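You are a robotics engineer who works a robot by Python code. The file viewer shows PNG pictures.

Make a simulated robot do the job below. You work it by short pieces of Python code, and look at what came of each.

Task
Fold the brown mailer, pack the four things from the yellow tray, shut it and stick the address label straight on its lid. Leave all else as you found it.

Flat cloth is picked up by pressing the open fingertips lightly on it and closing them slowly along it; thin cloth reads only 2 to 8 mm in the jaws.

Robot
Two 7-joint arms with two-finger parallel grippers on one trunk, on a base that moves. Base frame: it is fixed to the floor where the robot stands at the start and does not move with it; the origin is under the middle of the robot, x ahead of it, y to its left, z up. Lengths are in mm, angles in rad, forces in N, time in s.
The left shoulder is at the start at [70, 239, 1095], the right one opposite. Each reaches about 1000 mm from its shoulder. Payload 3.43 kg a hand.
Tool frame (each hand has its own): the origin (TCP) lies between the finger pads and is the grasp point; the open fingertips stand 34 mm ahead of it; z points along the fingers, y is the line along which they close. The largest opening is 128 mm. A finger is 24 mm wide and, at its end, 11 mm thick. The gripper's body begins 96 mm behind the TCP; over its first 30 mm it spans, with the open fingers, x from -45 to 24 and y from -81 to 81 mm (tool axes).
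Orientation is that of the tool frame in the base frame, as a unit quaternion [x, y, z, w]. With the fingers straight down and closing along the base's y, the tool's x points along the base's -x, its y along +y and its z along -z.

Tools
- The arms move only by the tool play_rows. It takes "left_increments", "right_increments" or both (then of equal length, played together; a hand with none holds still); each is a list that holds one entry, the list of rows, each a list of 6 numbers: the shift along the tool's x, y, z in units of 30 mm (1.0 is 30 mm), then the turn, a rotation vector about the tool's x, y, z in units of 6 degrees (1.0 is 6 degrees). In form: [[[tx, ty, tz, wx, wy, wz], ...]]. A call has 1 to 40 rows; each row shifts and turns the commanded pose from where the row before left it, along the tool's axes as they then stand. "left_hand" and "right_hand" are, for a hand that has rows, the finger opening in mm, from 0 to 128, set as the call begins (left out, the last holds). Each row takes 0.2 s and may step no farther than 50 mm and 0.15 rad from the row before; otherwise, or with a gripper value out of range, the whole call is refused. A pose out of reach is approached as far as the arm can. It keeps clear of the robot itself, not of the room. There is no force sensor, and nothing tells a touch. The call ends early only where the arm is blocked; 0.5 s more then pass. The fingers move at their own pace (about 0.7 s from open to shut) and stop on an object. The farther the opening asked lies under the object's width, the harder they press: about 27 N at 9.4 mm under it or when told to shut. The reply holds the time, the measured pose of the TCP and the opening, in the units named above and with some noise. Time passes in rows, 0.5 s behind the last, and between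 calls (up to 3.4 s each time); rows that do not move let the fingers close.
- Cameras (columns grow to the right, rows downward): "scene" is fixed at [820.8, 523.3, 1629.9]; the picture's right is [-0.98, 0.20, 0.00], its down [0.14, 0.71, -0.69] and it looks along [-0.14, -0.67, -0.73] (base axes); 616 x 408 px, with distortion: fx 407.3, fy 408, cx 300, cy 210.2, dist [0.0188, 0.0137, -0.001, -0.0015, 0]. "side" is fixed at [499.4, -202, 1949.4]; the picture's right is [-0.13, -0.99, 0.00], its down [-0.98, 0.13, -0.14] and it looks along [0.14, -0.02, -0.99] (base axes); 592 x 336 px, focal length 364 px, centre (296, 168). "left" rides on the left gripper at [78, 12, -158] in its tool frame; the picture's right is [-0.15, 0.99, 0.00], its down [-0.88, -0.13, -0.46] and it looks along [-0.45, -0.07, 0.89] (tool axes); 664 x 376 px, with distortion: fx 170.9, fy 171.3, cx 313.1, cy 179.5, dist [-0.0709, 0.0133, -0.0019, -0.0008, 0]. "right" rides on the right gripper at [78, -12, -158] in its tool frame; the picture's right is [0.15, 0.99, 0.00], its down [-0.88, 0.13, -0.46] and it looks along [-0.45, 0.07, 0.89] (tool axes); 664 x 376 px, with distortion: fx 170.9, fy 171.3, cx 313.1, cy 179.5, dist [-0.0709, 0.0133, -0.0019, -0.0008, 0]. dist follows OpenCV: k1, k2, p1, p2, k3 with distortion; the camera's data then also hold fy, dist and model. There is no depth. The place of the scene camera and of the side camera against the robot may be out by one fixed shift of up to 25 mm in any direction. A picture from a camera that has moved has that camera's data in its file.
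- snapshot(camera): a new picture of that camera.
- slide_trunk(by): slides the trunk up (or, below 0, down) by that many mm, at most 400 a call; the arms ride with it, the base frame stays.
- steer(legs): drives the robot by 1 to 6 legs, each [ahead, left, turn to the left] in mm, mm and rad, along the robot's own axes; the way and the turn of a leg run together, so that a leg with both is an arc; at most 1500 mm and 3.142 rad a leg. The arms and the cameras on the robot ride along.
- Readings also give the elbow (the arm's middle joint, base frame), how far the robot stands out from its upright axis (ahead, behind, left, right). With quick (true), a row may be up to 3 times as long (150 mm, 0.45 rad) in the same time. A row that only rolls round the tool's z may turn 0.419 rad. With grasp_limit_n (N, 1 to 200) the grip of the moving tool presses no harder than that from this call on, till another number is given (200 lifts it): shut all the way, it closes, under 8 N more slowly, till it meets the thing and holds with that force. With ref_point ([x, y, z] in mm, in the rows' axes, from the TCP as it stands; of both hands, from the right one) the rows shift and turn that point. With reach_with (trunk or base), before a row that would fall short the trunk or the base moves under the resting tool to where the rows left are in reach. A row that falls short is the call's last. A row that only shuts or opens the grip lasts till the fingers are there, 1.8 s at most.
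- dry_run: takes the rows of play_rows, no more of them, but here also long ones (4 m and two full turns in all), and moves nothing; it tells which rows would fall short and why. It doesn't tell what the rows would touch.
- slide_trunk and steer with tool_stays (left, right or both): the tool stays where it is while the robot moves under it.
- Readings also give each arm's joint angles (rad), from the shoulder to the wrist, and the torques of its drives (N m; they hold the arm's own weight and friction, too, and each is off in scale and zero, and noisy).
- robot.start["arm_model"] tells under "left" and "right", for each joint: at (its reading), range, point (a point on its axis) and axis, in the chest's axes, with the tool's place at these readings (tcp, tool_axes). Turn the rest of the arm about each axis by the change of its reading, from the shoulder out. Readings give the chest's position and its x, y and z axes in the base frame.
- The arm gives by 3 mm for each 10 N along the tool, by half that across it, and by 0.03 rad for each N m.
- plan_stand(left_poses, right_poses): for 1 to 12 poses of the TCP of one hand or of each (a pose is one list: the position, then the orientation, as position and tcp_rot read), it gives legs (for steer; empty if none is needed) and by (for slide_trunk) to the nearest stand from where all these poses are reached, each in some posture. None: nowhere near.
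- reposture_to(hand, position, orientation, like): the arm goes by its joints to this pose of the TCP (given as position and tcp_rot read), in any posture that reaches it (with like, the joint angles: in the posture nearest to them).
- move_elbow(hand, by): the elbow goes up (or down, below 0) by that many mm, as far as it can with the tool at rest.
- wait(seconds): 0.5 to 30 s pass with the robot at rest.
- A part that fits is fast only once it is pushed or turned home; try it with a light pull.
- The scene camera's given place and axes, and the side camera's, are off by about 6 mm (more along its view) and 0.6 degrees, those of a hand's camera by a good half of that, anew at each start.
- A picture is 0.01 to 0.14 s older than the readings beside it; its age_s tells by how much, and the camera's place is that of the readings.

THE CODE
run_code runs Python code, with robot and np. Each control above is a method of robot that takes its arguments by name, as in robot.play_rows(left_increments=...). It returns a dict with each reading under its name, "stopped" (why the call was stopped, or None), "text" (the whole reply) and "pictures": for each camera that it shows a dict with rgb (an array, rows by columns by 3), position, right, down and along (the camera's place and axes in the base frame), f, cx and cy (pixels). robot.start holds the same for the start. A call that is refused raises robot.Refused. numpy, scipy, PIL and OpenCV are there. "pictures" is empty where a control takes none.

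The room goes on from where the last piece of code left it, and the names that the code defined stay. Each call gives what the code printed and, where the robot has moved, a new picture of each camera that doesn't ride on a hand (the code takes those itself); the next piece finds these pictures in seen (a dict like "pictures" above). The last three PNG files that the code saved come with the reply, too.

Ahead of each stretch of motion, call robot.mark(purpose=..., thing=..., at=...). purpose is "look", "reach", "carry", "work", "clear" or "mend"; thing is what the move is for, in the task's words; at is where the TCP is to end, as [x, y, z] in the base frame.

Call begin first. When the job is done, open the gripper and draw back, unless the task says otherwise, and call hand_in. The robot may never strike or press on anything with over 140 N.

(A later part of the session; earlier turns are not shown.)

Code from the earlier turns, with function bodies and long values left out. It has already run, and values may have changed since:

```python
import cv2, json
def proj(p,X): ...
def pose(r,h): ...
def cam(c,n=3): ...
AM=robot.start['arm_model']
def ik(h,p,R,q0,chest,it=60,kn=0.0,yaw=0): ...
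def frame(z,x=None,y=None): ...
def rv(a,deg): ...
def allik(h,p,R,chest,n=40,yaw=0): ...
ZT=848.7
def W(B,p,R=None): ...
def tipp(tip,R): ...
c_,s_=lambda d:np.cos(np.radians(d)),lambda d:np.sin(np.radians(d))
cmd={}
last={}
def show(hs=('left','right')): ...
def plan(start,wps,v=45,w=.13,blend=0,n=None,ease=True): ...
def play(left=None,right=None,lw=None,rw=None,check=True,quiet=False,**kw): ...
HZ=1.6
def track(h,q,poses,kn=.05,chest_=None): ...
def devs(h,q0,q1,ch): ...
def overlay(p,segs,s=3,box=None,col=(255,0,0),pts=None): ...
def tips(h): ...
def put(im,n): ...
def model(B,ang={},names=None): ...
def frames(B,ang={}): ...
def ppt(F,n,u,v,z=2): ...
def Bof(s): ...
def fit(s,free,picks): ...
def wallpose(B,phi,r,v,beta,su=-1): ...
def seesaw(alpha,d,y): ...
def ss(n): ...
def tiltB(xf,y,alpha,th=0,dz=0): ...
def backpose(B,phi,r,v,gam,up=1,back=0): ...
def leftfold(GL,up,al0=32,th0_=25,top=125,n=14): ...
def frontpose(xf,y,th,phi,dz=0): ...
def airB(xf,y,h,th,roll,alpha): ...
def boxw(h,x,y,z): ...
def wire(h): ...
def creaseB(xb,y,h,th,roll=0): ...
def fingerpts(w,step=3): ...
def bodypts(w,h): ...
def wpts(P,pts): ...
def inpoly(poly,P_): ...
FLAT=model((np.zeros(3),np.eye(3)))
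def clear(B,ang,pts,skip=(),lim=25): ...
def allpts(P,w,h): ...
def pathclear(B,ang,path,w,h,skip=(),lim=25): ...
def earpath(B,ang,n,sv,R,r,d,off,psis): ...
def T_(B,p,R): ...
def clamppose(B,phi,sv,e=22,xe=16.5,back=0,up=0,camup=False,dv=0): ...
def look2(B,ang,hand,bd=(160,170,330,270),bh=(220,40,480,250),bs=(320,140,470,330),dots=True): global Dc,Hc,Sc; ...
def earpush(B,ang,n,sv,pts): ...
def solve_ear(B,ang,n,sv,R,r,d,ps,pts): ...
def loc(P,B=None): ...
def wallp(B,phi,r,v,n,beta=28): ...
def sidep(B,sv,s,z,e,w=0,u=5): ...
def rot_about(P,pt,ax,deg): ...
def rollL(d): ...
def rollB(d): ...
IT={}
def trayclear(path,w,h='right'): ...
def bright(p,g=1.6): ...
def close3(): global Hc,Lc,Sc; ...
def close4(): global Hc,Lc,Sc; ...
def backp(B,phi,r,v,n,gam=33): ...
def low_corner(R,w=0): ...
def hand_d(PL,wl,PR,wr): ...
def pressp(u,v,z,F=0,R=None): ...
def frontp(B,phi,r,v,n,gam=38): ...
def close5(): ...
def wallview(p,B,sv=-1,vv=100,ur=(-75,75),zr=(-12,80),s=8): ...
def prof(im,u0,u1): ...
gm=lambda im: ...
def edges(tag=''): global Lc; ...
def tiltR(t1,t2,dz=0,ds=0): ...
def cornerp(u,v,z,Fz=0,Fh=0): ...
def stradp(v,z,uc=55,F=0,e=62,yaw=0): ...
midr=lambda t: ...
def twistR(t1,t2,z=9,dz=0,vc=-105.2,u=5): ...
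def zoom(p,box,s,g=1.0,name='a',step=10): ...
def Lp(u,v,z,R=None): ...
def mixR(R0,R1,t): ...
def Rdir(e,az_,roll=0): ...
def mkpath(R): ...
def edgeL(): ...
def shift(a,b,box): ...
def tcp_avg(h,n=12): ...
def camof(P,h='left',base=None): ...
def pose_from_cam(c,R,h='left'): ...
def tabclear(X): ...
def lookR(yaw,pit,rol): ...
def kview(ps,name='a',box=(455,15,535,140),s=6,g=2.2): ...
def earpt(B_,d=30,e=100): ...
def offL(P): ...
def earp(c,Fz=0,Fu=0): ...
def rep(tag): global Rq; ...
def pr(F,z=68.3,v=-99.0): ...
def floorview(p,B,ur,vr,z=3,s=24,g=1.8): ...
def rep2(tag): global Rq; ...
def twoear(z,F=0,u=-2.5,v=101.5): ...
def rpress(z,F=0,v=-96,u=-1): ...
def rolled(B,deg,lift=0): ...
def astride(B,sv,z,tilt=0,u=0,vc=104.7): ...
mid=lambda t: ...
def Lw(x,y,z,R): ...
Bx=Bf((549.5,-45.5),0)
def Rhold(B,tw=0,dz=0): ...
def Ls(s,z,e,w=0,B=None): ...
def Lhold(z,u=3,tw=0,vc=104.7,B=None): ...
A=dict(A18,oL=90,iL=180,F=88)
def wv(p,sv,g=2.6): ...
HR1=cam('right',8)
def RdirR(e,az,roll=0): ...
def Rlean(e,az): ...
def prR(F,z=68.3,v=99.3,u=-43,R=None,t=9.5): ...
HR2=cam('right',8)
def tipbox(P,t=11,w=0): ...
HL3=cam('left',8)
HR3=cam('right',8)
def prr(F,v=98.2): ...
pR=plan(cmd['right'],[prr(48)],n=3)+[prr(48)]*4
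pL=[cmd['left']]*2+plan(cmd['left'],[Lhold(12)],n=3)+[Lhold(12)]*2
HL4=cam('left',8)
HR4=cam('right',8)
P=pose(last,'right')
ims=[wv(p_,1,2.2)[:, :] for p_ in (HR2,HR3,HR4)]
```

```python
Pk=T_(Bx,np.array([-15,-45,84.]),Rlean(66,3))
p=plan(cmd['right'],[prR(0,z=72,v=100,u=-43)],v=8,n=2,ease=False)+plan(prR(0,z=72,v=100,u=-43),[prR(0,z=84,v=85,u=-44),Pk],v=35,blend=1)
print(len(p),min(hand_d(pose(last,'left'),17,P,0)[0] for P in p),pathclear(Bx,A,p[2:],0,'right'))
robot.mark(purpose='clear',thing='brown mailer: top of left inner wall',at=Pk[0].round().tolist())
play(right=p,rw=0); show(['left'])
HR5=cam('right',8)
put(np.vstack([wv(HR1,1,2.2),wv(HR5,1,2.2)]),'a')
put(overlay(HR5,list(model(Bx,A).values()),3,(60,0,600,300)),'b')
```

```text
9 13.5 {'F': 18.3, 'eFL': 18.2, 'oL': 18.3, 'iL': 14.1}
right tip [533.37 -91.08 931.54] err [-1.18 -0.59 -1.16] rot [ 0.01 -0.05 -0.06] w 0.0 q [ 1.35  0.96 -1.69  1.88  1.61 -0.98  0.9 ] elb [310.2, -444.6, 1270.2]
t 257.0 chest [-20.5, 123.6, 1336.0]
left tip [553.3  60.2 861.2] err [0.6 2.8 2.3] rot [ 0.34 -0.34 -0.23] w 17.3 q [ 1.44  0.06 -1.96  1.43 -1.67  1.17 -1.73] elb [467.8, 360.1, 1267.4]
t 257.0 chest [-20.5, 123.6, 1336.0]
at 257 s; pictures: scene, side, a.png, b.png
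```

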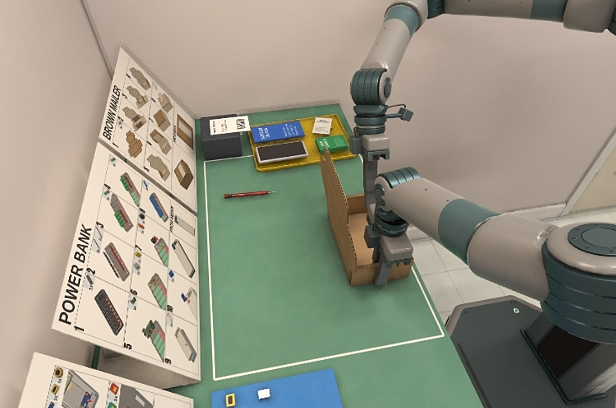

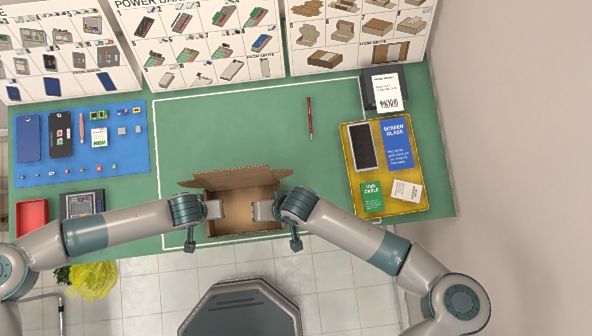

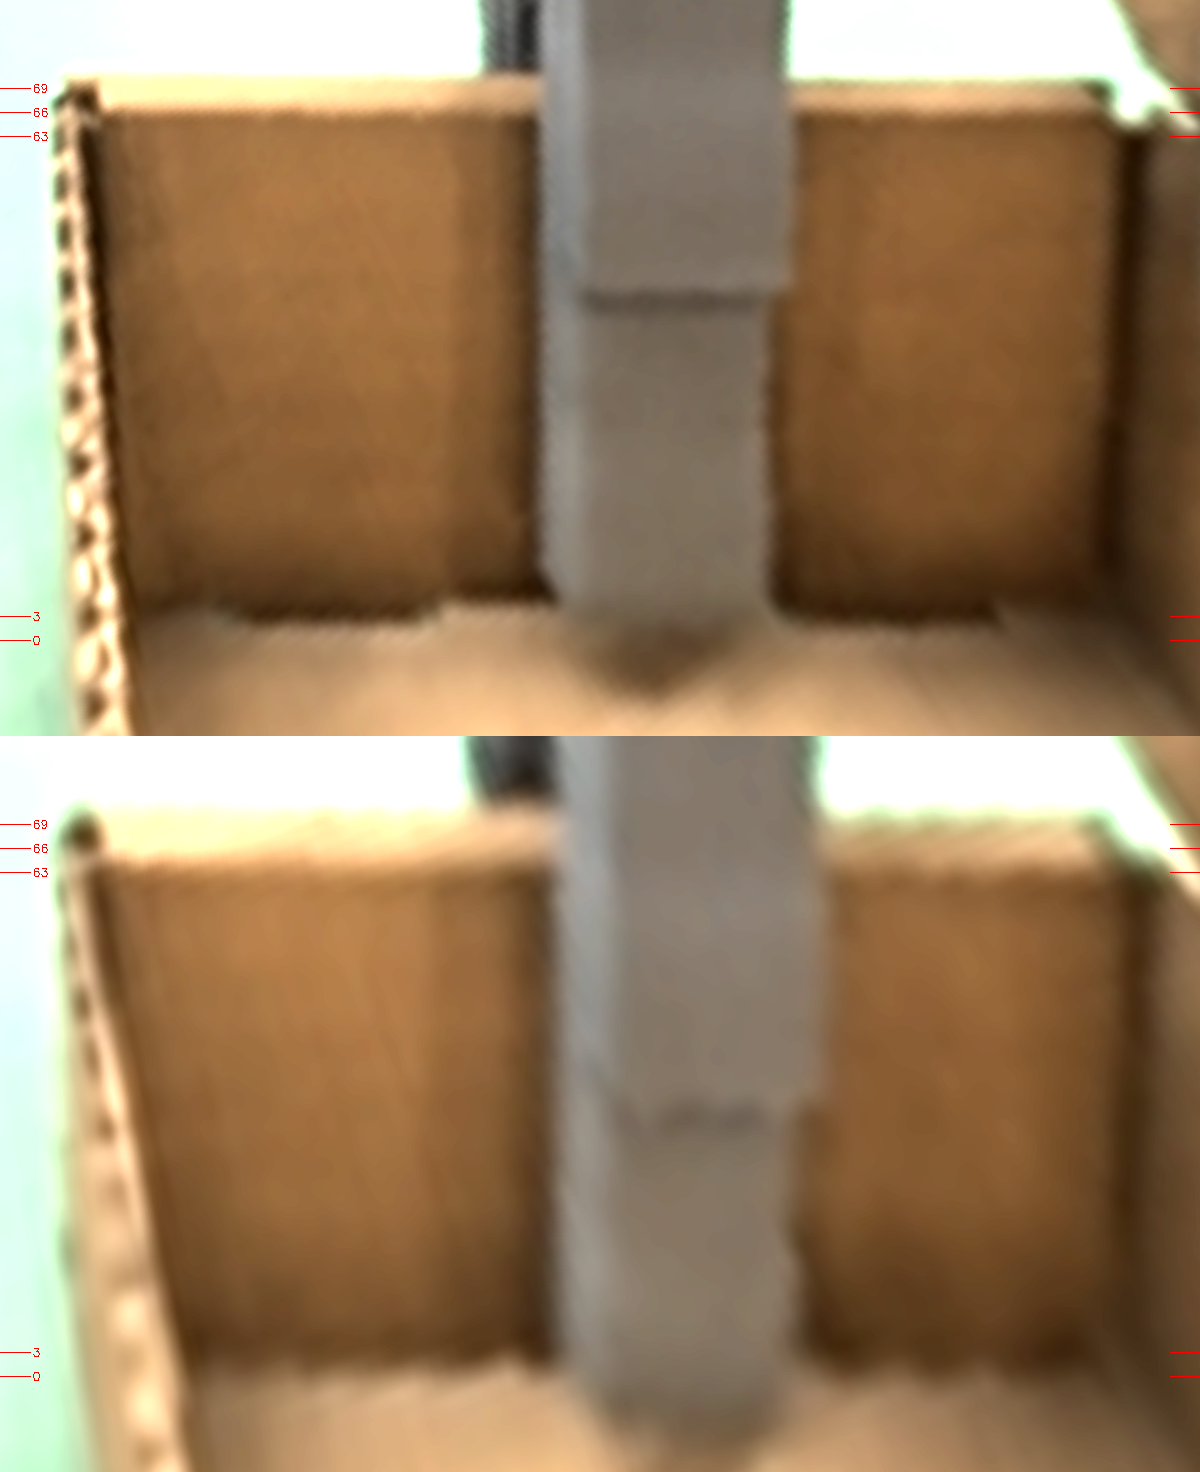

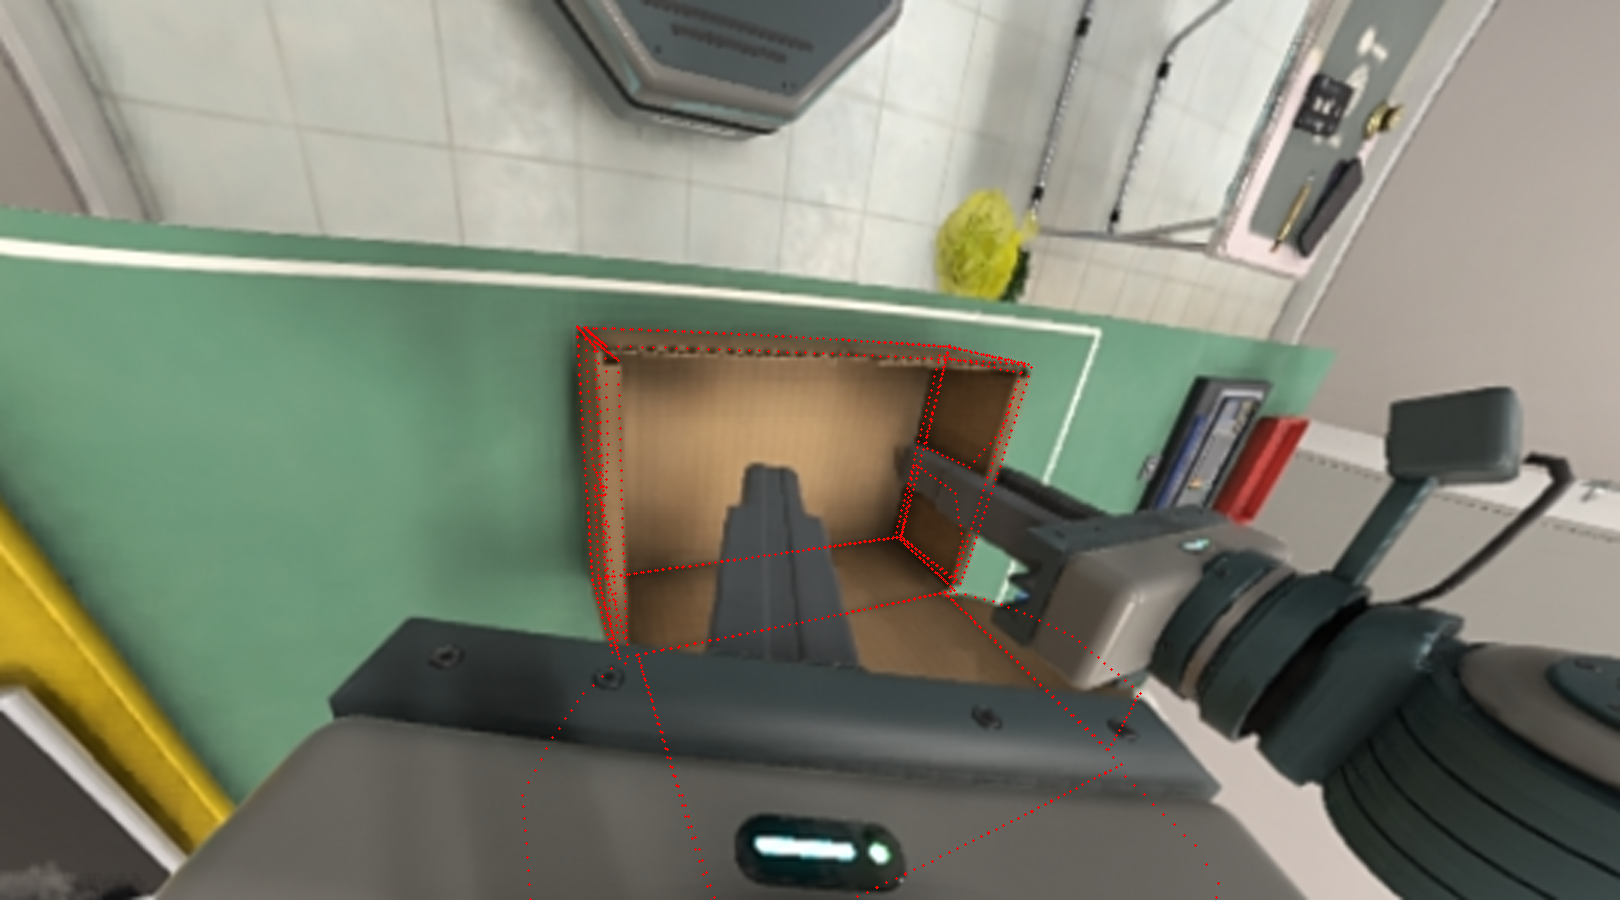

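```python
Sc=cam('scene',8); Dc=cam('side',8)
zoom(Dc,(275,0,445,85),9,1.0,'a')
zoom(Sc,(95,40,205,205),8,1.0,'b')
zoom(Dc,(330,60,440,230),8,1.0,'c')
print({k:np.round(v,1).tolist() for k,v in IT.items()})
print({k:np.round(FLAT[k][:,:2],1).tolist() for k in ('dL','tuck','lid')})
print(np.round(AM['right']['range'],2))
```

```text
{'green': [[584.2, -389.2, 876.2], [584.2, -447.4, 875.1], [497.6, -448.1, 877.5], [496.1, -390.3, 878.5]], 'phone': [[764.0, -375.4, 873.0], [766.6, -445.4, 874.0], [621.4, -451.7, 871.7], [618.9, -381.2, 873.7]], 'blue': [[766.1, -475.5, 869.9], [769.1, -553.0, 870.9], [611.2, -560.1, 869.1], [608.9, -480.7, 869.6]], 'card': [[584.6, -493.9, 864.3], [554.6, -573.8, 867.1], [503.4, -555.0, 867.4], [533.6, -473.7, 864.6]], 'label': [[889.2, -459.3, 923.9], [890.1, -538.2, 922.8], [774.9, -538.7, 922.9], [774.5, -461.0, 922.5]]}
{'dL': [[132.0, 96.5], [135.0, 110.0], [146.0, 124.0], [165.0, 139.0], [187.0, 151.5], [233.0, 151.5], [251.0, 98.0], [132.0, 96.5]], 'tuck': [[259.0, -92.5], [298.0, -92.5], [311.0, -86.0], [316.0, -73.0], [316.0, 73.0], [311.0, 86.0], [298.0, 92.5], [259.0, 92.5], [259.0, -92.5]], 'lid': [[129.5, -96.5], [259.0, -96.5], [259.0, 96.5], [129.5, 96.5], [129.5, -96.5]]}
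[[-1.15  2.97]
 [-0.4   2.57]
 [-2.57  2.57]
 [ 0.03  2.51]
 [-2.86  2.86]
 [-2.01  2.01]
 [-3.    3.  ]]
at 257 s; pictures: a.png, b.png, c.png
```

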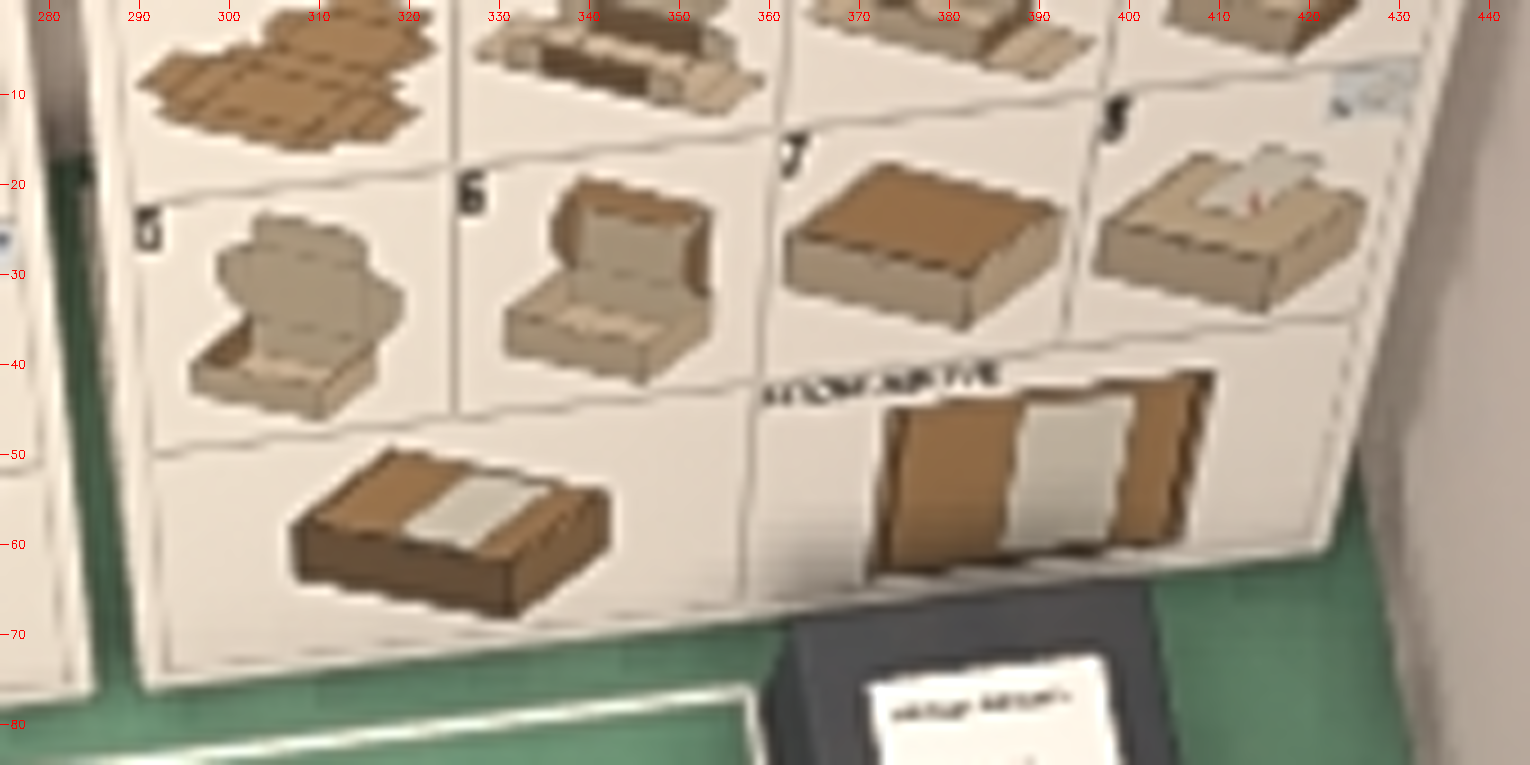

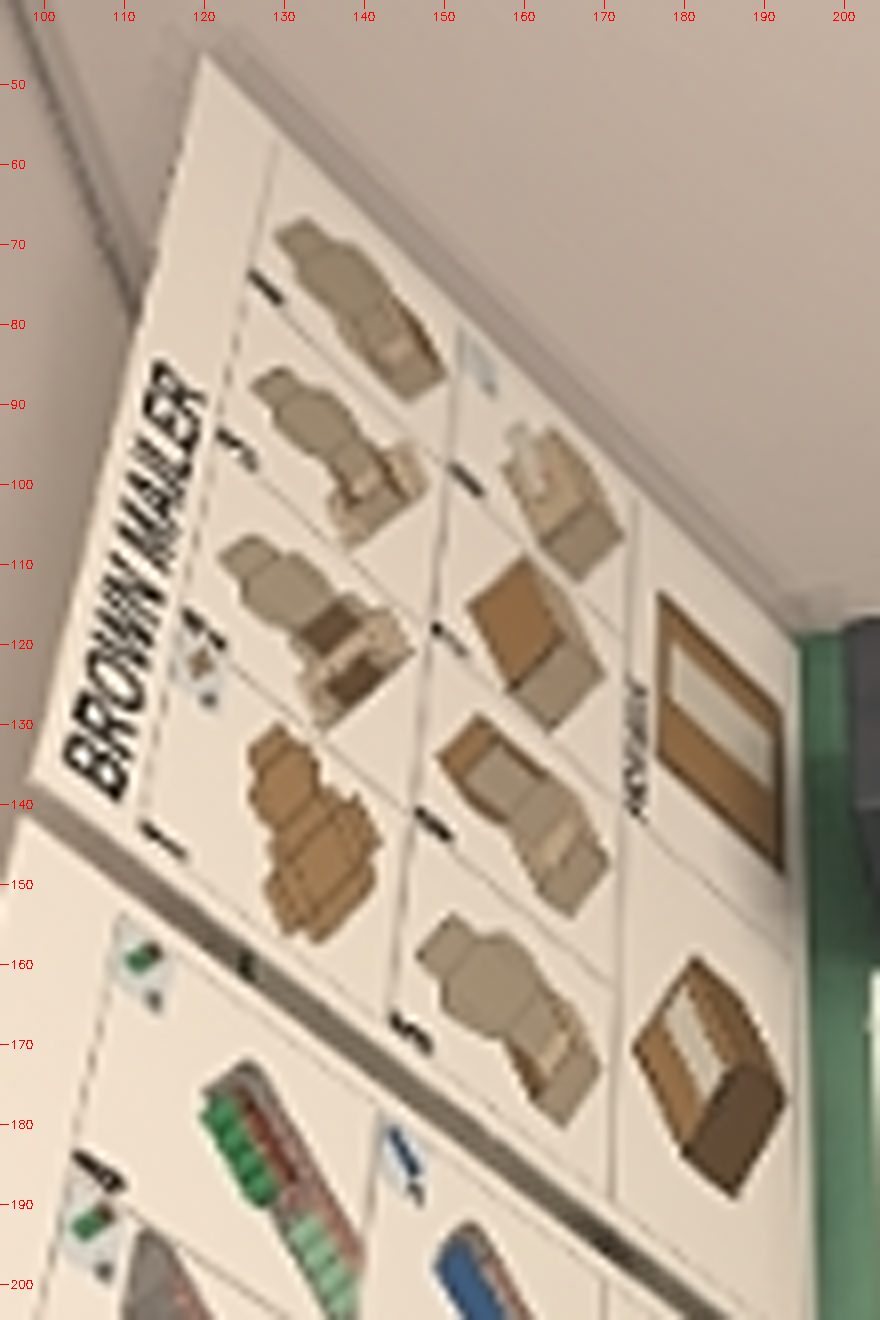

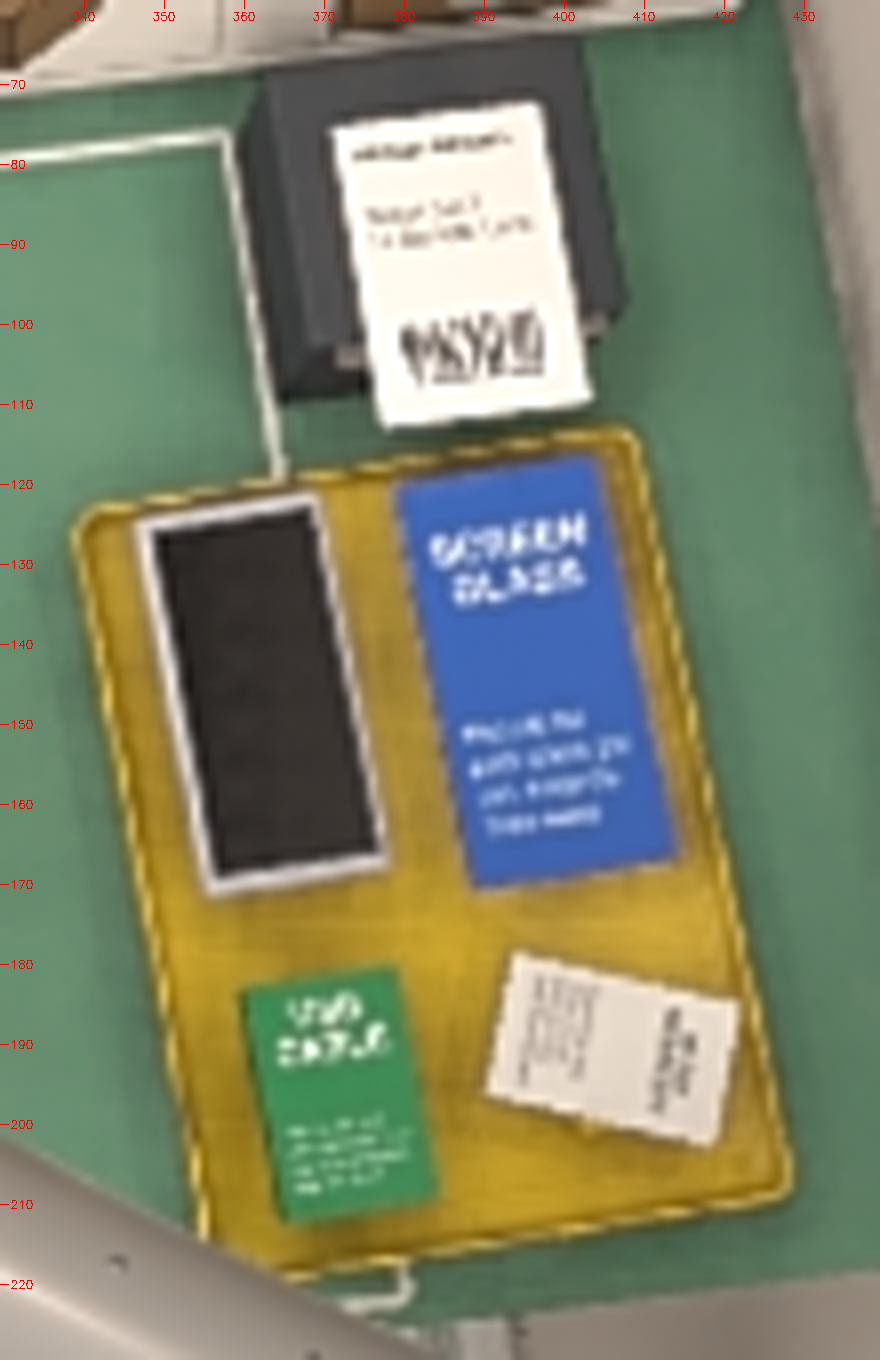

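```python
A=dict(F=88,B=85,eFR=90,eBR=90,eFL=90,eBL=90,oR=90,iR=180,oL=90,iL=180)
def inF(A_,k,p,R,B=None):
    """pose given in the flat blank's axes, riding on panel k; p = fingertip centre"""
    M=frames(B or Bx,A_)[k]; Rw=M[:3,:3]@R; return tipp(M[:3,:3]@np.array(p,float)+M[:3,3],Rw)
def tuckpinch(phi,back=0,beta=20,d=36,v=66,A0=None):
    z=np.array([-s_(beta),-c_(beta),0]); R=frame(z,x=[1,0,0])
    return inF(dict(A0 or A,tuck=phi),'tuck',np.array([259+d,v,HZ])-back*z,R)
def flappinch(sv,phi,lid,back=0,tilt=20,a=88,n=35,A0=None):
    k='dL' if sv>0 else 'dR'; z=np.array([-c_(tilt),-sv*s_(tilt),0]); R=frame(z,x=[0,sv,0])
    return inF(dict(A0 or A,lid=lid,**{k:phi}),k,np.array([129.5+a,sv*(96.5+n),HZ])-back*z,R)
qL=np.array(last['left_joint angles'])
segs=[plan(cmd['left'],[Lhold(80),tuckpinch(0,110)],blend=1),[tuckpinch(0,b) for b in (80,40,0)],[tuckpinch(f) for f in range(0,131,8)],[tuckpinch(f) for f in range(130,64,-8)],
      plan(tuckpinch(65),[tuckpinch(65,90),flappinch(1,0,0,50),flappinch(1,0,0)]),[flappinch(1,f,0) for f in range(0,93,6)],[flappinch(1,92,l) for l in range(0,61,5)]]
q=qL
for s in segs:
    Q,e,m,dq,EL=track('left',q,s); q=Q[-1]; print(len(s),np.round(q,2),round(e,2),round(m,2),round(dq,2),np.round(EL[-1]),np.round(s[-1][0]))
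```

```text
19 [ 1.18  0.63 -1.27  1.46 -0.8   0.89 -1.14] 0.0 0.46 0.07 [ 386.  592. 1207.] [ 640.  156. 1127.]
3 [ 1.16  0.45 -1.33  1.41 -0.89  0.75 -1.09] 0.0 0.85 0.07 [ 415.  522. 1183.] [ 637.   52. 1090.]
17 [ 0.27 -0.11 -0.1   1.49 -1.54  1.14 -3.  ] 0.55 0.0 0.31 [191. 315. 935.] [ 593.   52. 1016.]
9 [ 0.42  0.15 -0.42  1.78 -1.87  1.   -1.86] 0.6 0.0 0.23 [249. 417. 962.] [ 591.   52. 1065.]
24 [ 1.32  0.28 -1.38  1.36 -1.58  1.38 -3.  ] 0.67 0.0 0.13 [ 455.  453. 1239.] [ 632.   98. 1033.]
16 [ 1.55  0.11 -1.75  1.63 -1.86  1.39 -1.58] 0.67 0.0 0.16 [ 475.  380. 1323.] [ 585.   51. 1037.]
13 [ 1.39 -0.3  -2.49  1.87 -2.81  1.98 -0.5 ] 0.0 0.03 0.12 [ 438.  219. 1241.] [497.  49. 944.]
at 257 s; pictures: none, as the robot has not moved
```

```python
def Rdown(yaw,lean=0): return rv([0,0,1],yaw)@rv([0,1,0],-lean)@frame([0,0,-1],x=[-1,0,0])
print(np.round(Rdown(0,15),2))
def Rlab(pitch,sx): return frame([c_(pitch),0,-s_(pitch)],x=[0,sx,0])
K={}
K['glass']=('right',Lw(689,-517,13,Rdown(2,8)))
K['place']=('right',Lp(0,0,6,Rdown(90,8)))
K['card']=('right',Lw(544,-524,12,Rdown(-21,0)))
K['tuck0']=('left',(tuckpinch(0)[0],tuckpinch(0)[1]@rv([0,0,1],180)))
K['tuck130']=('left',(tuckpinch(130)[0],tuckpinch(130)[1]@rv([0,0,1],180)))
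for h,sv in (('left',1),('right',-1)):
    for nm,a_ in (('f0',(0,0)),('f1',(92,0)),('f2',(92,59))):
        P=flappinch(sv,*a_); K[h[0]+nm]=(h,(P[0],P[1]@rv([0,0,1],180)))
K['lab']=('right',Lw(795,-499,74,Rlab(12,1)))
K['lab2']=('right',Lp(-37,0,80,Rlab(15,1)))
def best(h,P,ch,seeds):
    rg=np.array(AM[h]['range']); b=None
    for q0 in seeds:
        q,e,pts=ik(h,P[0],P[1],q0,ch,30,0); q,e,pts=ik(h,P[0],P[1],q,ch,15,.15); q,e,pts=ik(h,P[0],P[1],q,ch,8,0)
        if e<3e-3:
            mg=np.min(np.minimum(q-rg[:,0],rg[:,1]-q))
            if b is None or mg>b[0]: b=(mg,q,pts[3])
    return b
seedsL=[np.r_[1.2,.4,-1.5,1.6,-1.5,1.0,q7] for q7 in (-2,0,2)]; seedsR=[np.r_[1.2,.4,-1.5,1.6,1.5,-1.0,q7] for q7 in (-2,0,2)]
print(list(K))
for ch in ([-21,124,1335],[-21,0,1335],[-60,0,1335],[-60,-45,1335],[-60,-45,1250],[-100,-45,1250],[-100,-45,1180],[-130,-45,1180],[-60,-45,1180],[-60,20,1200]):
    o=[]
    for k,(h,P) in K.items():
        b=best(h,P,np.array(ch,float),seedsL if h=='left' else seedsR); o.append(' -- ' if b is None else '%.2f'%b[0])
    print(ch,' '.join(o))
```

```text
[[-0.97  0.    0.26]
 [ 0.    1.    0.  ]
 [-0.26  0.   -0.97]]
['glass', 'place', 'card', 'tuck0', 'tuck130', 'lf0', 'lf1', 'lf2', 'rf0', 'rf1', 'rf2', 'lab', 'lab2']
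[-21, 124, 1335] 0.46 0.78 0.80 0.87 0.83 0.69 0.50 0.00 0.60 0.55 0.26 0.89 0.28
[-21, 0, 1335] 0.86 0.76 0.79 1.07 1.01 0.73 0.64  --  0.66 0.58 0.30 0.83 0.34
[-60, 0, 1335] 0.74 0.77 0.77 0.99 0.99 0.71 0.66  --  0.63 0.65 0.37 0.89 0.36
[-60, -45, 1335] 0.84 0.70 0.76 1.00 1.05 0.69 0.66  --  0.64 0.64 0.40 0.77 0.36
[-60, -45, 1250] 0.72 0.69 0.62 1.00 0.97 0.61 0.59  --  0.56 0.57 0.23 0.81 0.35
[-100, -45, 1250] 0.71 0.68 0.61 0.89 1.08 0.57 0.61  --  0.52 0.58 0.31 0.75 0.43
[-100, -45, 1180] 0.62 0.62 0.51 0.88 1.00 0.50 0.55  --  0.45 0.52 0.20 0.89 0.31
[-130, -45, 1180] 0.50 0.61 0.51 0.78 1.08 0.46 0.55  --  0.41 0.52 0.28 0.76 0.38
[-60, -45, 1180] 0.62 0.63 0.51 0.98 0.85 0.53 0.54  --  0.49 0.51 0.09 0.91 0.23
[-60, 20, 1200] 0.65 0.64 0.54 1.01 0.86 0.58 0.56 0.00 0.48 0.53 0.07 0.72 0.15
at 257 s; pictures: none, as the robot has not moved
```

```python
print(np.round(AM['left']['range'],2).tolist())
for ch in ([-60,-45,1335],[-100,-45,1335],[-100,-45,1270]):
  print(ch)
  for h,sv in (('left',1),('right',-1)):
    for fl in (0,180):
        for a_ in ((0,0),(92,0),(92,59)):
            P=flappinch(sv,*a_); o=allik(h,P[0],P[1]@rv([0,0,1],fl),ch,n=12)
            print(h,fl,a_,[(round(m,2),np.round(q,1).tolist(),np.round(e).tolist()) for m,q,e in o[:2]])
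```

```text
[[-1.15, 2.97], [-0.4, 2.57], [-2.57, 2.57], [0.03, 2.51], [-2.86, 2.86], [-2.01, 2.01], [-3.0, 3.0]]
[-60, -45, 1335]
left 0 (0, 0) [(np.float64(0.79), [1.5, 0.5, -1.7, 1.3, 1.9, -1.2, -0.9], [391.0, 385.0, 1315.0]), (np.float64(0.48), [1.2, 0.5, -1.2, 1.3, -1.6, 1.5, 2.3], [379.0, 376.0, 1220.0])]
left 0 (92, 0) [(np.float64(0.59), [1.5, 0.5, -1.6, 1.8, -1.9, 1.4, -1.8], [401.0, 360.0, 1298.0]), (np.float64(0.53), [1.4, 0.5, -1.6, 1.8, 1.2, -1.5, 1.3], [399.0, 360.0, 1280.0])]
left 0 (92, 59) [(np.float64(0.41), [-0.1, 0.0, -0.5, 2.1, -0.7, -0.9, 0.7], [-13.0, 198.0, 906.0]), (np.float64(0.41), [0.5, 0.5, -1.3, 2.1, -0.7, -1.5, 1.4], [198.0, 377.0, 996.0])]
left 180 (0, 0) [(np.float64(0.53), [1.3, 0.5, -1.3, 1.3, -1.5, 1.5, -0.8], [381.0, 380.0, 1234.0])]
left 180 (92, 0) []
left 180 (92, 59) [(np.float64(0.41), [-0.1, 0.1, -0.6, 2.1, 2.4, 0.9, 0.7], [-2.0, 218.0, 906.0]), (np.float64(0.41), [0.4, 0.5, -1.2, 2.1, -0.7, -1.4, -1.8], [162.0, 365.0, 972.0])]
right 0 (0, 0) [(np.float64(0.56), [1.3, 0.5, -1.3, 1.3, -1.5, 1.4, 2.3], [381.0, -472.0, 1245.0]), (np.float64(0.43), [1.2, 0.5, -1.1, 1.3, 1.5, -1.6, -0.8], [376.0, -460.0, 1207.0])]
right 0 (92, 0) [(np.float64(0.43), [1.3, 0.5, -1.4, 1.8, 1.1, -1.6, 1.3], [391.0, -448.0, 1242.0])]
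right 0 (92, 59) [(np.float64(0.41), [0.2, 0.4, -1.0, 2.1, -0.7, -1.2, 1.2], [108.0, -426.0, 944.0]), (np.float64(0.39), [-0.1, -0.0, -0.4, 2.1, -0.6, -0.8, 0.6], [-28.0, -260.0, 908.0])]
right 180 (0, 0) [(np.float64(0.59), [1.3, 0.5, -1.4, 1.3, -1.5, 1.4, -0.8], [382.0, -474.0, 1253.0]), (np.float64(0.38), [1.2, 0.5, -1.0, 1.3, 1.4, -1.6, 2.3], [373.0, -452.0, 1192.0])]
right 180 (92, 0) [(np.float64(0.73), [1.6, 0.5, -1.8, 1.8, 1.3, -1.3, -1.7], [404.0, -442.0, 1349.0]), (np.float64(0.64), [1.7, 0.4, -1.9, 1.8, -1.8, 1.2, 1.4], [406.0, -436.0, 1371.0])]
right 180 (92, 59) [(np.float64(0.41), [0.0, 0.3, -0.7, 2.1, -0.7, -1.0, -2.2], [41.0, -368.0, 916.0]), (np.float64(0.41), [0.6, 0.5, -1.5, 2.1, -0.6, -1.6, -1.6], [243.0, -474.0, 1033.0])]
[-100, -45, 1335]
left 0 (0, 0) [(np.float64(0.5), [1.3, 0.4, -1.2, 1.1, -1.5, 1.5, 2.2], [357.0, 345.0, 1239.0]), (np.float64(0.5), [1.3, 0.4, -1.2, 1.1, 1.6, -1.5, -0.9], [357.0, 345.0, 1239.0])]
left 0 (92, 0) [(np.float64(0.7), [1.6, 0.4, -1.9, 1.6, -1.8, 1.2, -1.8], [372.0, 335.0, 1355.0]), (np.float64(0.55), [1.4, 0.4, -1.5, 1.6, 1.2, -1.5, 1.2], [365.0, 345.0, 1276.0])]
left 0 (92, 59) [(np.float64(0.5), [0.1, 0.2, -0.7, 2.0, -0.7, -1.0, 0.9], [30.0, 264.0, 916.0]), (np.float64(0.34), [0.5, 0.5, -1.3, 2.0, 2.5, 1.4, -1.7], [175.0, 371.0, 1003.0])]
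left 180 (0, 0) [(np.float64(0.59), [1.4, 0.4, -1.4, 1.1, -1.4, 1.4, -1.0], [361.0, 351.0, 1266.0]), (np.float64(0.56), [1.4, 0.4, -1.4, 1.1, 1.7, -1.4, 2.2], [359.0, 349.0, 1256.0])]
left 180 (92, 0) [(np.float64(0.64), [1.5, 0.4, -1.7, 1.6, -1.9, 1.4, 1.3], [369.0, 343.0, 1308.0]), (np.float64(0.52), [1.4, 0.4, -1.5, 1.6, 1.2, -1.5, -1.9], [363.0, 344.0, 1265.0])]
left 180 (92, 59) [(np.float64(0.5), [0.3, 0.4, -1.0, 2.0, -0.7, -1.2, -1.9], [115.0, 343.0, 960.0]), (np.float64(0.41), [0.1, 0.3, -0.8, 2.0, 2.5, 1.1, 1.0], [49.0, 287.0, 924.0])]
right 0 (0, 0) [(np.float64(0.72), [1.5, 0.5, -1.7, 1.1, 1.9, -1.3, -1.0], [364.0, -441.0, 1306.0]), (np.float64(0.69), [1.5, 0.5, -1.6, 1.1, -1.3, 1.3, 2.2], [363.0, -441.0, 1295.0])]
right 0 (92, 0) [(np.float64(0.7), [1.6, 0.4, -1.7, 1.6, -1.8, 1.3, -1.9], [369.0, -431.0, 1326.0]), (np.float64(0.42), [1.3, 0.4, -1.3, 1.6, 1.1, -1.6, 1.2], [356.0, -429.0, 1230.0])]
right 0 (92, 59) [(np.float64(0.49), [0.2, 0.3, -0.8, 2.0, -0.7, -1.1, 1.1], [72.0, -401.0, 937.0]), (np.float64(0.49), [0.7, 0.5, -1.5, 2.0, -0.6, -1.5, 1.6], [221.0, -470.0, 1046.0])]
right 180 (0, 0) [(np.float64(0.58), [1.4, 0.4, -1.4, 1.1, -1.4, 1.4, -1.0], [359.0, -439.0, 1262.0]), (np.float64(0.53), [1.3, 0.4, -1.3, 1.1, 1.6, -1.5, 2.2], [357.0, -436.0, 1248.0])]
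right 180 (92, 0) [(np.float64(0.68), [1.6, 0.4, -1.9, 1.6, 1.4, -1.2, -1.8], [371.0, -424.0, 1360.0]), (np.float64(0.43), [1.3, 0.4, -1.4, 1.6, 1.1, -1.6, -2.0], [357.0, -430.0, 1234.0])]
right 180 (92, 59) [(np.float64(0.49), [0.1, 0.3, -0.7, 2.0, -0.7, -1.1, -2.1], [45.0, -375.0, 924.0]), (np.float64(0.49), [0.7, 0.5, -1.5, 2.0, -0.5, -1.5, -1.5], [228.0, -471.0, 1052.0])]
[-100, -45, 1270]
left 0 (0, 0) [(np.float64(0.65), [1.6, 0.5, -1.7, 1.1, 2.0, -1.4, -1.0], [365.0, 356.0, 1277.0]), (np.float64(0.6), [1.7, 0.4, -2.0, 1.1, -0.9, 1.2, 2.1], [365.0, 346.0, 1322.0])]
left 0 (92, 0) [(np.float64(0.5), [1.5, 0.4, -1.5, 1.6, 1.3, -1.5, 1.2], [368.0, 346.0, 1256.0])]
left 0 (92, 59) [(np.float64(0.36), [0.2, 0.2, -0.7, 2.2, -0.6, -1.2, 0.8], [63.0, 266.0, 858.0]), (np.float64(0.29), [0.4, 0.4, -1.0, 2.2, 2.6, 1.4, -2.0], [136.0, 337.0, 902.0])]
left 180 (0, 0) [(np.float64(0.53), [1.5, 0.5, -1.4, 1.1, -1.3, 1.5, -0.9], [364.0, 356.0, 1240.0]), (np.float64(0.5), [1.5, 0.5, -1.4, 1.1, 1.7, -1.5, 2.2], [363.0, 355.0, 1231.0])]
left 180 (92, 0) [(np.float64(0.57), [1.6, 0.4, -1.6, 1.6, 1.3, -1.4, -1.9], [368.0, 346.0, 1280.0]), (np.float64(0.56), [1.6, 0.4, -1.6, 1.6, -1.8, 1.4, 1.2], [368.0, 346.0, 1275.0])]
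left 180 (92, 59) [(np.float64(0.36), [0.2, 0.3, -0.8, 2.2, -0.6, -1.3, -2.2], [90.0, 296.0, 871.0]), (np.float64(0.36), [0.6, 0.5, -1.3, 2.2, -0.5, -1.5, -1.8], [209.0, 376.0, 965.0])]
right 0 (0, 0) [(np.float64(0.65), [1.7, 0.4, -1.9, 1.1, -1.0, 1.2, 2.1], [364.0, -438.0, 1314.0]), (np.float64(0.49), [1.4, 0.5, -1.4, 1.1, -1.4, 1.5, 2.2], [362.0, -443.0, 1229.0])]
right 0 (92, 0) [(np.float64(0.53), [1.6, 0.4, -1.6, 1.6, -1.8, 1.5, -1.9], [367.0, -437.0, 1263.0]), (np.float64(0.51), [1.5, 0.4, -1.5, 1.6, 1.3, -1.5, 1.2], [367.0, -437.0, 1260.0])]
right 0 (92, 59) [(np.float64(0.35), [0.0, 0.0, -0.5, 2.2, -0.6, -1.0, 0.6], [16.0, -286.0, 844.0]), (np.float64(0.35), [0.8, 0.5, -1.5, 2.2, -0.4, -1.6, 1.5], [251.0, -475.0, 1013.0])]
right 180 (0, 0) [(np.float64(0.57), [1.5, 0.5, -1.5, 1.1, 1.8, -1.4, 2.2], [363.0, -446.0, 1252.0]), (np.float64(0.51), [1.5, 0.5, -1.4, 1.1, -1.4, 1.5, -0.9], [362.0, -444.0, 1233.0])]
right 180 (92, 0) [(np.float64(0.48), [1.5, 0.4, -1.5, 1.6, -1.9, 1.5, 1.2], [367.0, -436.0, 1249.0]), (np.float64(0.45), [1.5, 0.4, -1.5, 1.6, 1.3, -1.6, -1.9], [366.0, -435.0, 1239.0])]
right 180 (92, 59) [(np.float64(0.35), [0.9, 0.5, -1.6, 2.2, -0.4, -1.6, -1.5], [272.0, -475.0, 1038.0]), (np.float64(0.28), [0.1, 0.1, -0.6, 2.2, 2.6, 1.1, 0.6], [27.0, -306.0, 847.0])]
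at 257 s; pictures: none, as the robot has not moved
```

```python
def flappinch(sv,phi,lid,back=0,tilt=-8,a=88,n=36,A0=None,B=None):
    k='dL' if sv>0 else 'dR'; z=np.array([-c_(tilt),-sv*s_(tilt),0]); R=frame(z,x=[0,-1,0])
    return inF(dict(A0 or A,lid=lid,**{k:phi}),k,np.array([129.5+a,sv*(96.5+n),HZ])-back*z,R,B)
def tuckpinch(sv,phi,lid,back=0,beta=12,d=40,v=68,sx=1,A0=None,B=None):
    z=np.array([-s_(beta),-sv*c_(beta),0]); R=frame(z,x=[sx,0,0])
    return inF(dict(A0 or A,lid=lid,tuck=phi),'tuck',np.array([259+d,sv*v,HZ])-back*z,R,B)
qL=np.array(last['left_joint angles']); qR=np.array(last['right_joint angles'])
def run(h,q,segs,ch=None):
    for s in segs:
        Q,e,m,dq,EL=track(h,q,[s[0]]+list(s),chest_=ch); q=Q[-1]; print(h,len(s),np.round(q,2),'e',round(e,2),'mg',round(m,2),'dq',round(dq,2),np.round(EL[-1]),round(EL[:,1].min()))
    return q
for ch in ([-21,124,1335],[-70,20,1335]):
  print(ch)
  q=run('left',qL,[plan(cmd['left'],[Lhold(80),flappinch(1,0,0,60),flappinch(1,0,0)]),[flappinch(1,f,0) for f in range(0,93,6)],[flappinch(1,92,l) for l in range(0,61,5)],[flappinch(1,92,60,b) for b in (30,60,100)]],ch)
  q=run('right',qR,[plan(cmd['right'],[flappinch(-1,0,0,60),flappinch(-1,0,0)]),[flappinch(-1,f,0) for f in range(0,93,6)],[flappinch(-1,92,l) for l in range(0,61,5)],[flappinch(-1,92,60,b) for b in (30,60)]],ch)
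  for sx in (1,-1):
    print('sx',sx); run('right',q,[plan(flappinch(-1,92,60,60),[tuckpinch(-1,0,60,50,sx=sx),tuckpinch(-1,0,60,sx=sx)]),[tuckpinch(-1,f,60,sx=sx) for f in range(0,99,7)]],ch)
print([hand_d(flappinch(1,f,l),20,flappinch(-1,f,l),20)[0] for f,l in ((0,0),(30,0),(60,0),(92,0),(92,60))])
```

```text
[-21, 124, 1335]
left 17 [ 1.58 -0.01 -1.82  1.1  -1.43  1.52 -0.48] e 0.0 mg 0.38 dq 0.11 [ 473.  328. 1335.] 322
left 16 [ 1.57 -0.01 -1.79  1.1  -1.27  1.48  1.06] e 0.0 mg 0.39 dq 0.1 [ 473.  330. 1329.] 328
left 13 [ 1.45 -0.04 -2.12  1.99 -2.59  1.64  2.3 ] e 0.0 mg 0.27 dq 0.15 [ 467.  321. 1269.] 321
left 3 [ 1.51 -0.1  -2.01  2.22 -2.45  1.87  2.41] e 0.0 mg 0.13 dq 0.09 [ 467.  294. 1296.] 294
right 17 [ 1.55  0.68 -1.73  1.48  1.54 -1.56 -0.77] e 0.0 mg 0.36 dq 0.13 [ 399. -357. 1324.] -442
right 16 [ 1.54  0.68 -1.72  1.47  1.73 -1.57  0.78] e 0.0 mg 0.41 dq 0.1 [ 399. -357. 1322.] -357
right 13 [ 1.03  1.02 -1.71  2.36  0.1  -1.33  1.66] e 0.0 mg 0.15 dq 0.18 [ 260. -461. 1204.] -461
right 2 [ 1.    1.07 -1.64  2.51  0.12 -1.46  1.63] e 0.05 mg 0.0 dq 0.07 [ 241. -474. 1208.] -474
sx 1
right 18 [ 0.35  1.13 -0.78  1.71  2.73 -0.94  0.33] e 0.04 mg 0.0 dq 0.36 [ 138. -491. 1154.] -530
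right 15 [ 0.18  0.46  0.04  1.24  2.19 -1.67 -1.18] e 0.0 mg 0.18 dq 0.13 [ 148. -305.  965.] -488
sx -1
right 20 [ 1.44  1.15 -2.28  1.71 -2.76 -0.93  2.78] e 0.05 mg 0.0 dq 0.41 [ 238. -495. 1290.] -531
right 15 [ 1.    0.92 -1.99  1.23 -2.7  -1.41  1.03] e 0.0 mg 0.13 dq 0.15 [ 278. -436. 1173.] -493
[-70, 20, 1335]
left 17 [ 1.58  0.14 -1.83  1.07 -1.45  1.52 -0.66] e 0.0 mg 0.43 dq 0.11 [ 425.  290. 1334.] 285
left 16 [ 1.57  0.14 -1.8   1.06 -1.28  1.52  0.88] e 0.0 mg 0.45 dq 0.1 [ 424.  291. 1329.] 290
left 13 [ 1.4   0.28 -2.05  2.08 -2.75  1.55  2.1 ] e 0.0 mg 0.11 dq 0.17 [ 407.  353. 1250.] 292
left 3 [ 1.46  0.25 -1.99  2.34 -2.64  1.81  2.19] e 0.0 mg 0.13 dq 0.1 [ 414.  338. 1276.] 338
right 17 [ 1.54  0.41 -1.72  1.23  1.57 -1.57 -0.76] e 0.0 mg 0.36 dq 0.15 [ 401. -360. 1321.] -465
right 16 [ 1.53  0.41 -1.7   1.22  1.75 -1.58  0.8 ] e 0.0 mg 0.4 dq 0.1 [ 401. -360. 1316.] -360
right 13 [ 1.18  0.7  -1.8   2.22  0.21 -1.46  1.76] e 0.0 mg 0.29 dq 0.16 [ 314. -471. 1197.] -471
right 2 [ 1.15  0.73 -1.73  2.4   0.23 -1.63  1.74] e 0.0 mg 0.11 dq 0.09 [ 306. -478. 1194.] -478
sx 1
right 18 [ 0.48  0.91 -0.81  1.72  2.47 -0.8   0.57] e 0.0 mg 0.11 dq 0.33 [ 146. -542. 1097.] -596
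right 15 [ 0.27  0.33 -0.08  1.23  2.11 -1.52 -1.17] e 0.0 mg 0.43 dq 0.14 [ 138. -356.  955.] -538
sx -1
right 20 [ 1.46  0.92 -2.29  1.72 -2.52 -0.78  2.65] e 0.0 mg 0.09 dq 0.52 [ 270. -545. 1285.] -601
right 15 [ 1.05  0.74 -2.    1.23 -2.61 -1.26  1.01] e 0.0 mg 0.23 dq 0.14 [ 280. -486. 1158.] -546
[np.float64(60.5), np.float64(63.1), np.float64(75.9), np.float64(68.2), np.float64(68.2)]
at 257 s; pictures: none, as the robot has not moved
```

```python
def summ(h,q,segs,ch):
    o=[]
    for s in segs:
        Q,e,m,dq,EL=track(h,q,[s[0]]*3+list(s),chest_=np.array(ch,float)); q=Q[-1]; o.append('%.2f%s/%d'%(m,'!' if e>.01 else '',EL[:,1].min()))
    return q,' '.join(o)
def Rv(e,az=0): return rv([0,0,1],az)@frame([c_(e),0,-s_(e)],x=[0,-1,0])
for ch in ([-80,30,1335],[-100,30,1335],[-120,30,1335],[-120,-10,1335],[-140,-10,1335],[-120,10,1290]):
    q,a=summ('left',qL,[plan(cmd['left'],[Lhold(80),flappinch(1,0,0,60),flappinch(1,0,0)])[-6:],[flappinch(1,f,0) for f in range(0,93,8)],[flappinch(1,92,l) for l in range(0,61,6)],[flappinch(1,92,60,b) for b in (30,50)]],ch)
    bs=[summ('left',q,[plan(flappinch(1,92,60,50),[tuckpinch(1,0,60,50,sx=sx),tuckpinch(1,0,60,sx=sx)]),[tuckpinch(1,f,60,sx=sx) for f in range(0,99,9)]],ch)[1] for sx in (1,-1)]
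    q,c=summ('right',qR,[plan(cmd['right'],[flappinch(-1,0,0,60),flappinch(-1,0,0)])[-6:],[flappinch(-1,f,0) for f in range(0,93,8)],[flappinch(-1,92,l) for l in range(0,61,6)],[flappinch(-1,92,60,b) for b in (30,50)],
        plan(flappinch(-1,92,60,50),[Lp(-40,-20,150,Rv(70)),Lp(-55,-20,90,Rv(58))]),plan(Lp(-55,-20,120,Rv(58)),[Lw(720,-499,90,Rv(15)),Lw(795,-499,74,Rv(12))]),plan(Lw(760,-499,110,Rv(12)),[Lp(-37,0,80,Rv(15))])],ch)
    print(ch,'\n L',a,'|',bs,'\n R',c)
```

```text
[-80, 30, 1335] 
 L 0.44/274 0.44/281 0.13/283 0.15/350 | ['0.00!/269 0.30/484', '0.17/361 0.74/403'] 
 R 0.38/-356 0.39/-348 0.31/-468 0.16/-478 0.17/-479 0.32/-571 0.46/-548
[-100, 30, 1335] 
 L 0.42/253 0.41/260 0.14/262 0.15/356 | ['0.00!/289 0.30/472', '0.17/368 0.74/396'] 
 R 0.38/-338 0.37/-330 0.37/-465 0.22/-476 0.22/-477 0.37/-563 0.50/-539
[-120, 30, 1335] 
 L 0.37/224 0.38/233 0.14/234 0.16/361 | ['0.00!/306 0.31/459', '0.18/372 0.72/388'] 
 R 0.37/-317 0.35/-308 0.37/-462 0.27/-474 0.27/-475 0.43/-554 0.54/-529
[-120, -10, 1335] 
 L 0.42/227 0.39/234 0.10/235 0.11/366 | ['0.00!/364 0.29/440', '0.13/378 0.79/375'] 
 R 0.37/-328 0.35/-319 0.37/-466 0.30/-477 0.30/-478 0.47/-583 0.57/-557
[-140, -10, 1335] 
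 L 0.38/191 0.35/200 0.11/201 0.12/368 | ['0.00!/376 0.30/425', '0.14/381 0.76/365'] 
 R 0.36/-302 0.32/-291 0.34/-464 0.35/-476 0.35/-476 0.53/-573 0.59/-546
[-120, 10, 1290] 
 L 0.36/226 0.35/238 0.21/239 0.23/362 | ['0.00!/369 0.31/473', '0.25/376 0.78/395'] 
 R 0.32/-324 0.32/-317 0.34/-467 0.22/-477 0.23/-478 0.41/-580 0.46/-559
at 257 s; pictures: none, as the robot has not moved
```

```python
def edgeview(p,a,b,zr=(-4,36),s=12,ext=12,g=1.3):
    a=np.array(a[:2],float); b=np.array(b[:2],float); L_=np.linalg.norm(b-a); d=(b-a)/L_
    ts=np.arange(-ext,L_+ext,1/s*2); zs_=np.arange(zr[1],zr[0],-1/s); T,Zz=np.meshgrid(ts,zs_)
    X=np.c_[a[0]+d[0]*T.ravel(),a[1]+d[1]*T.ravel(),ZT+Zz.ravel()]
    uv=proj(p,X).astype(np.float32).reshape(*T.shape,2)
    im=np.clip(cv2.remap(p['rgb'],uv[...,0],uv[...,1],cv2.INTER_CUBIC)*g,0,255).astype(np.uint8).copy()
    for z in range(0,zr[1],2):
        Y=int((zr[1]-z)*s); cv2.line(im,(0,Y),(14,Y),(255,0,0),1)
        if z%4==0: cv2.putText(im,str(z),(16,Y+4),0,.45,(255,0,0),1)
    return im
def stack(ims):
    w=max(i.shape[1] for i in ims); return np.vstack([np.pad(i,((0,6),(0,w-i.shape[1]),(0,0))) for i in ims])
put(stack([edgeview(Sc,IT[k][0],IT[k][3],s=9) for k in ('green','phone','blue','card')]),'a')
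put(stack([edgeview(HR1,IT[k][0],IT[k][3],s=9) for k in ('green','phone','blue')]),'b')
zoom(Sc,(240,108,365,178),11,1.1,'c')
```

```text
at 257 s; pictures: a.png, b.png, c.png
```

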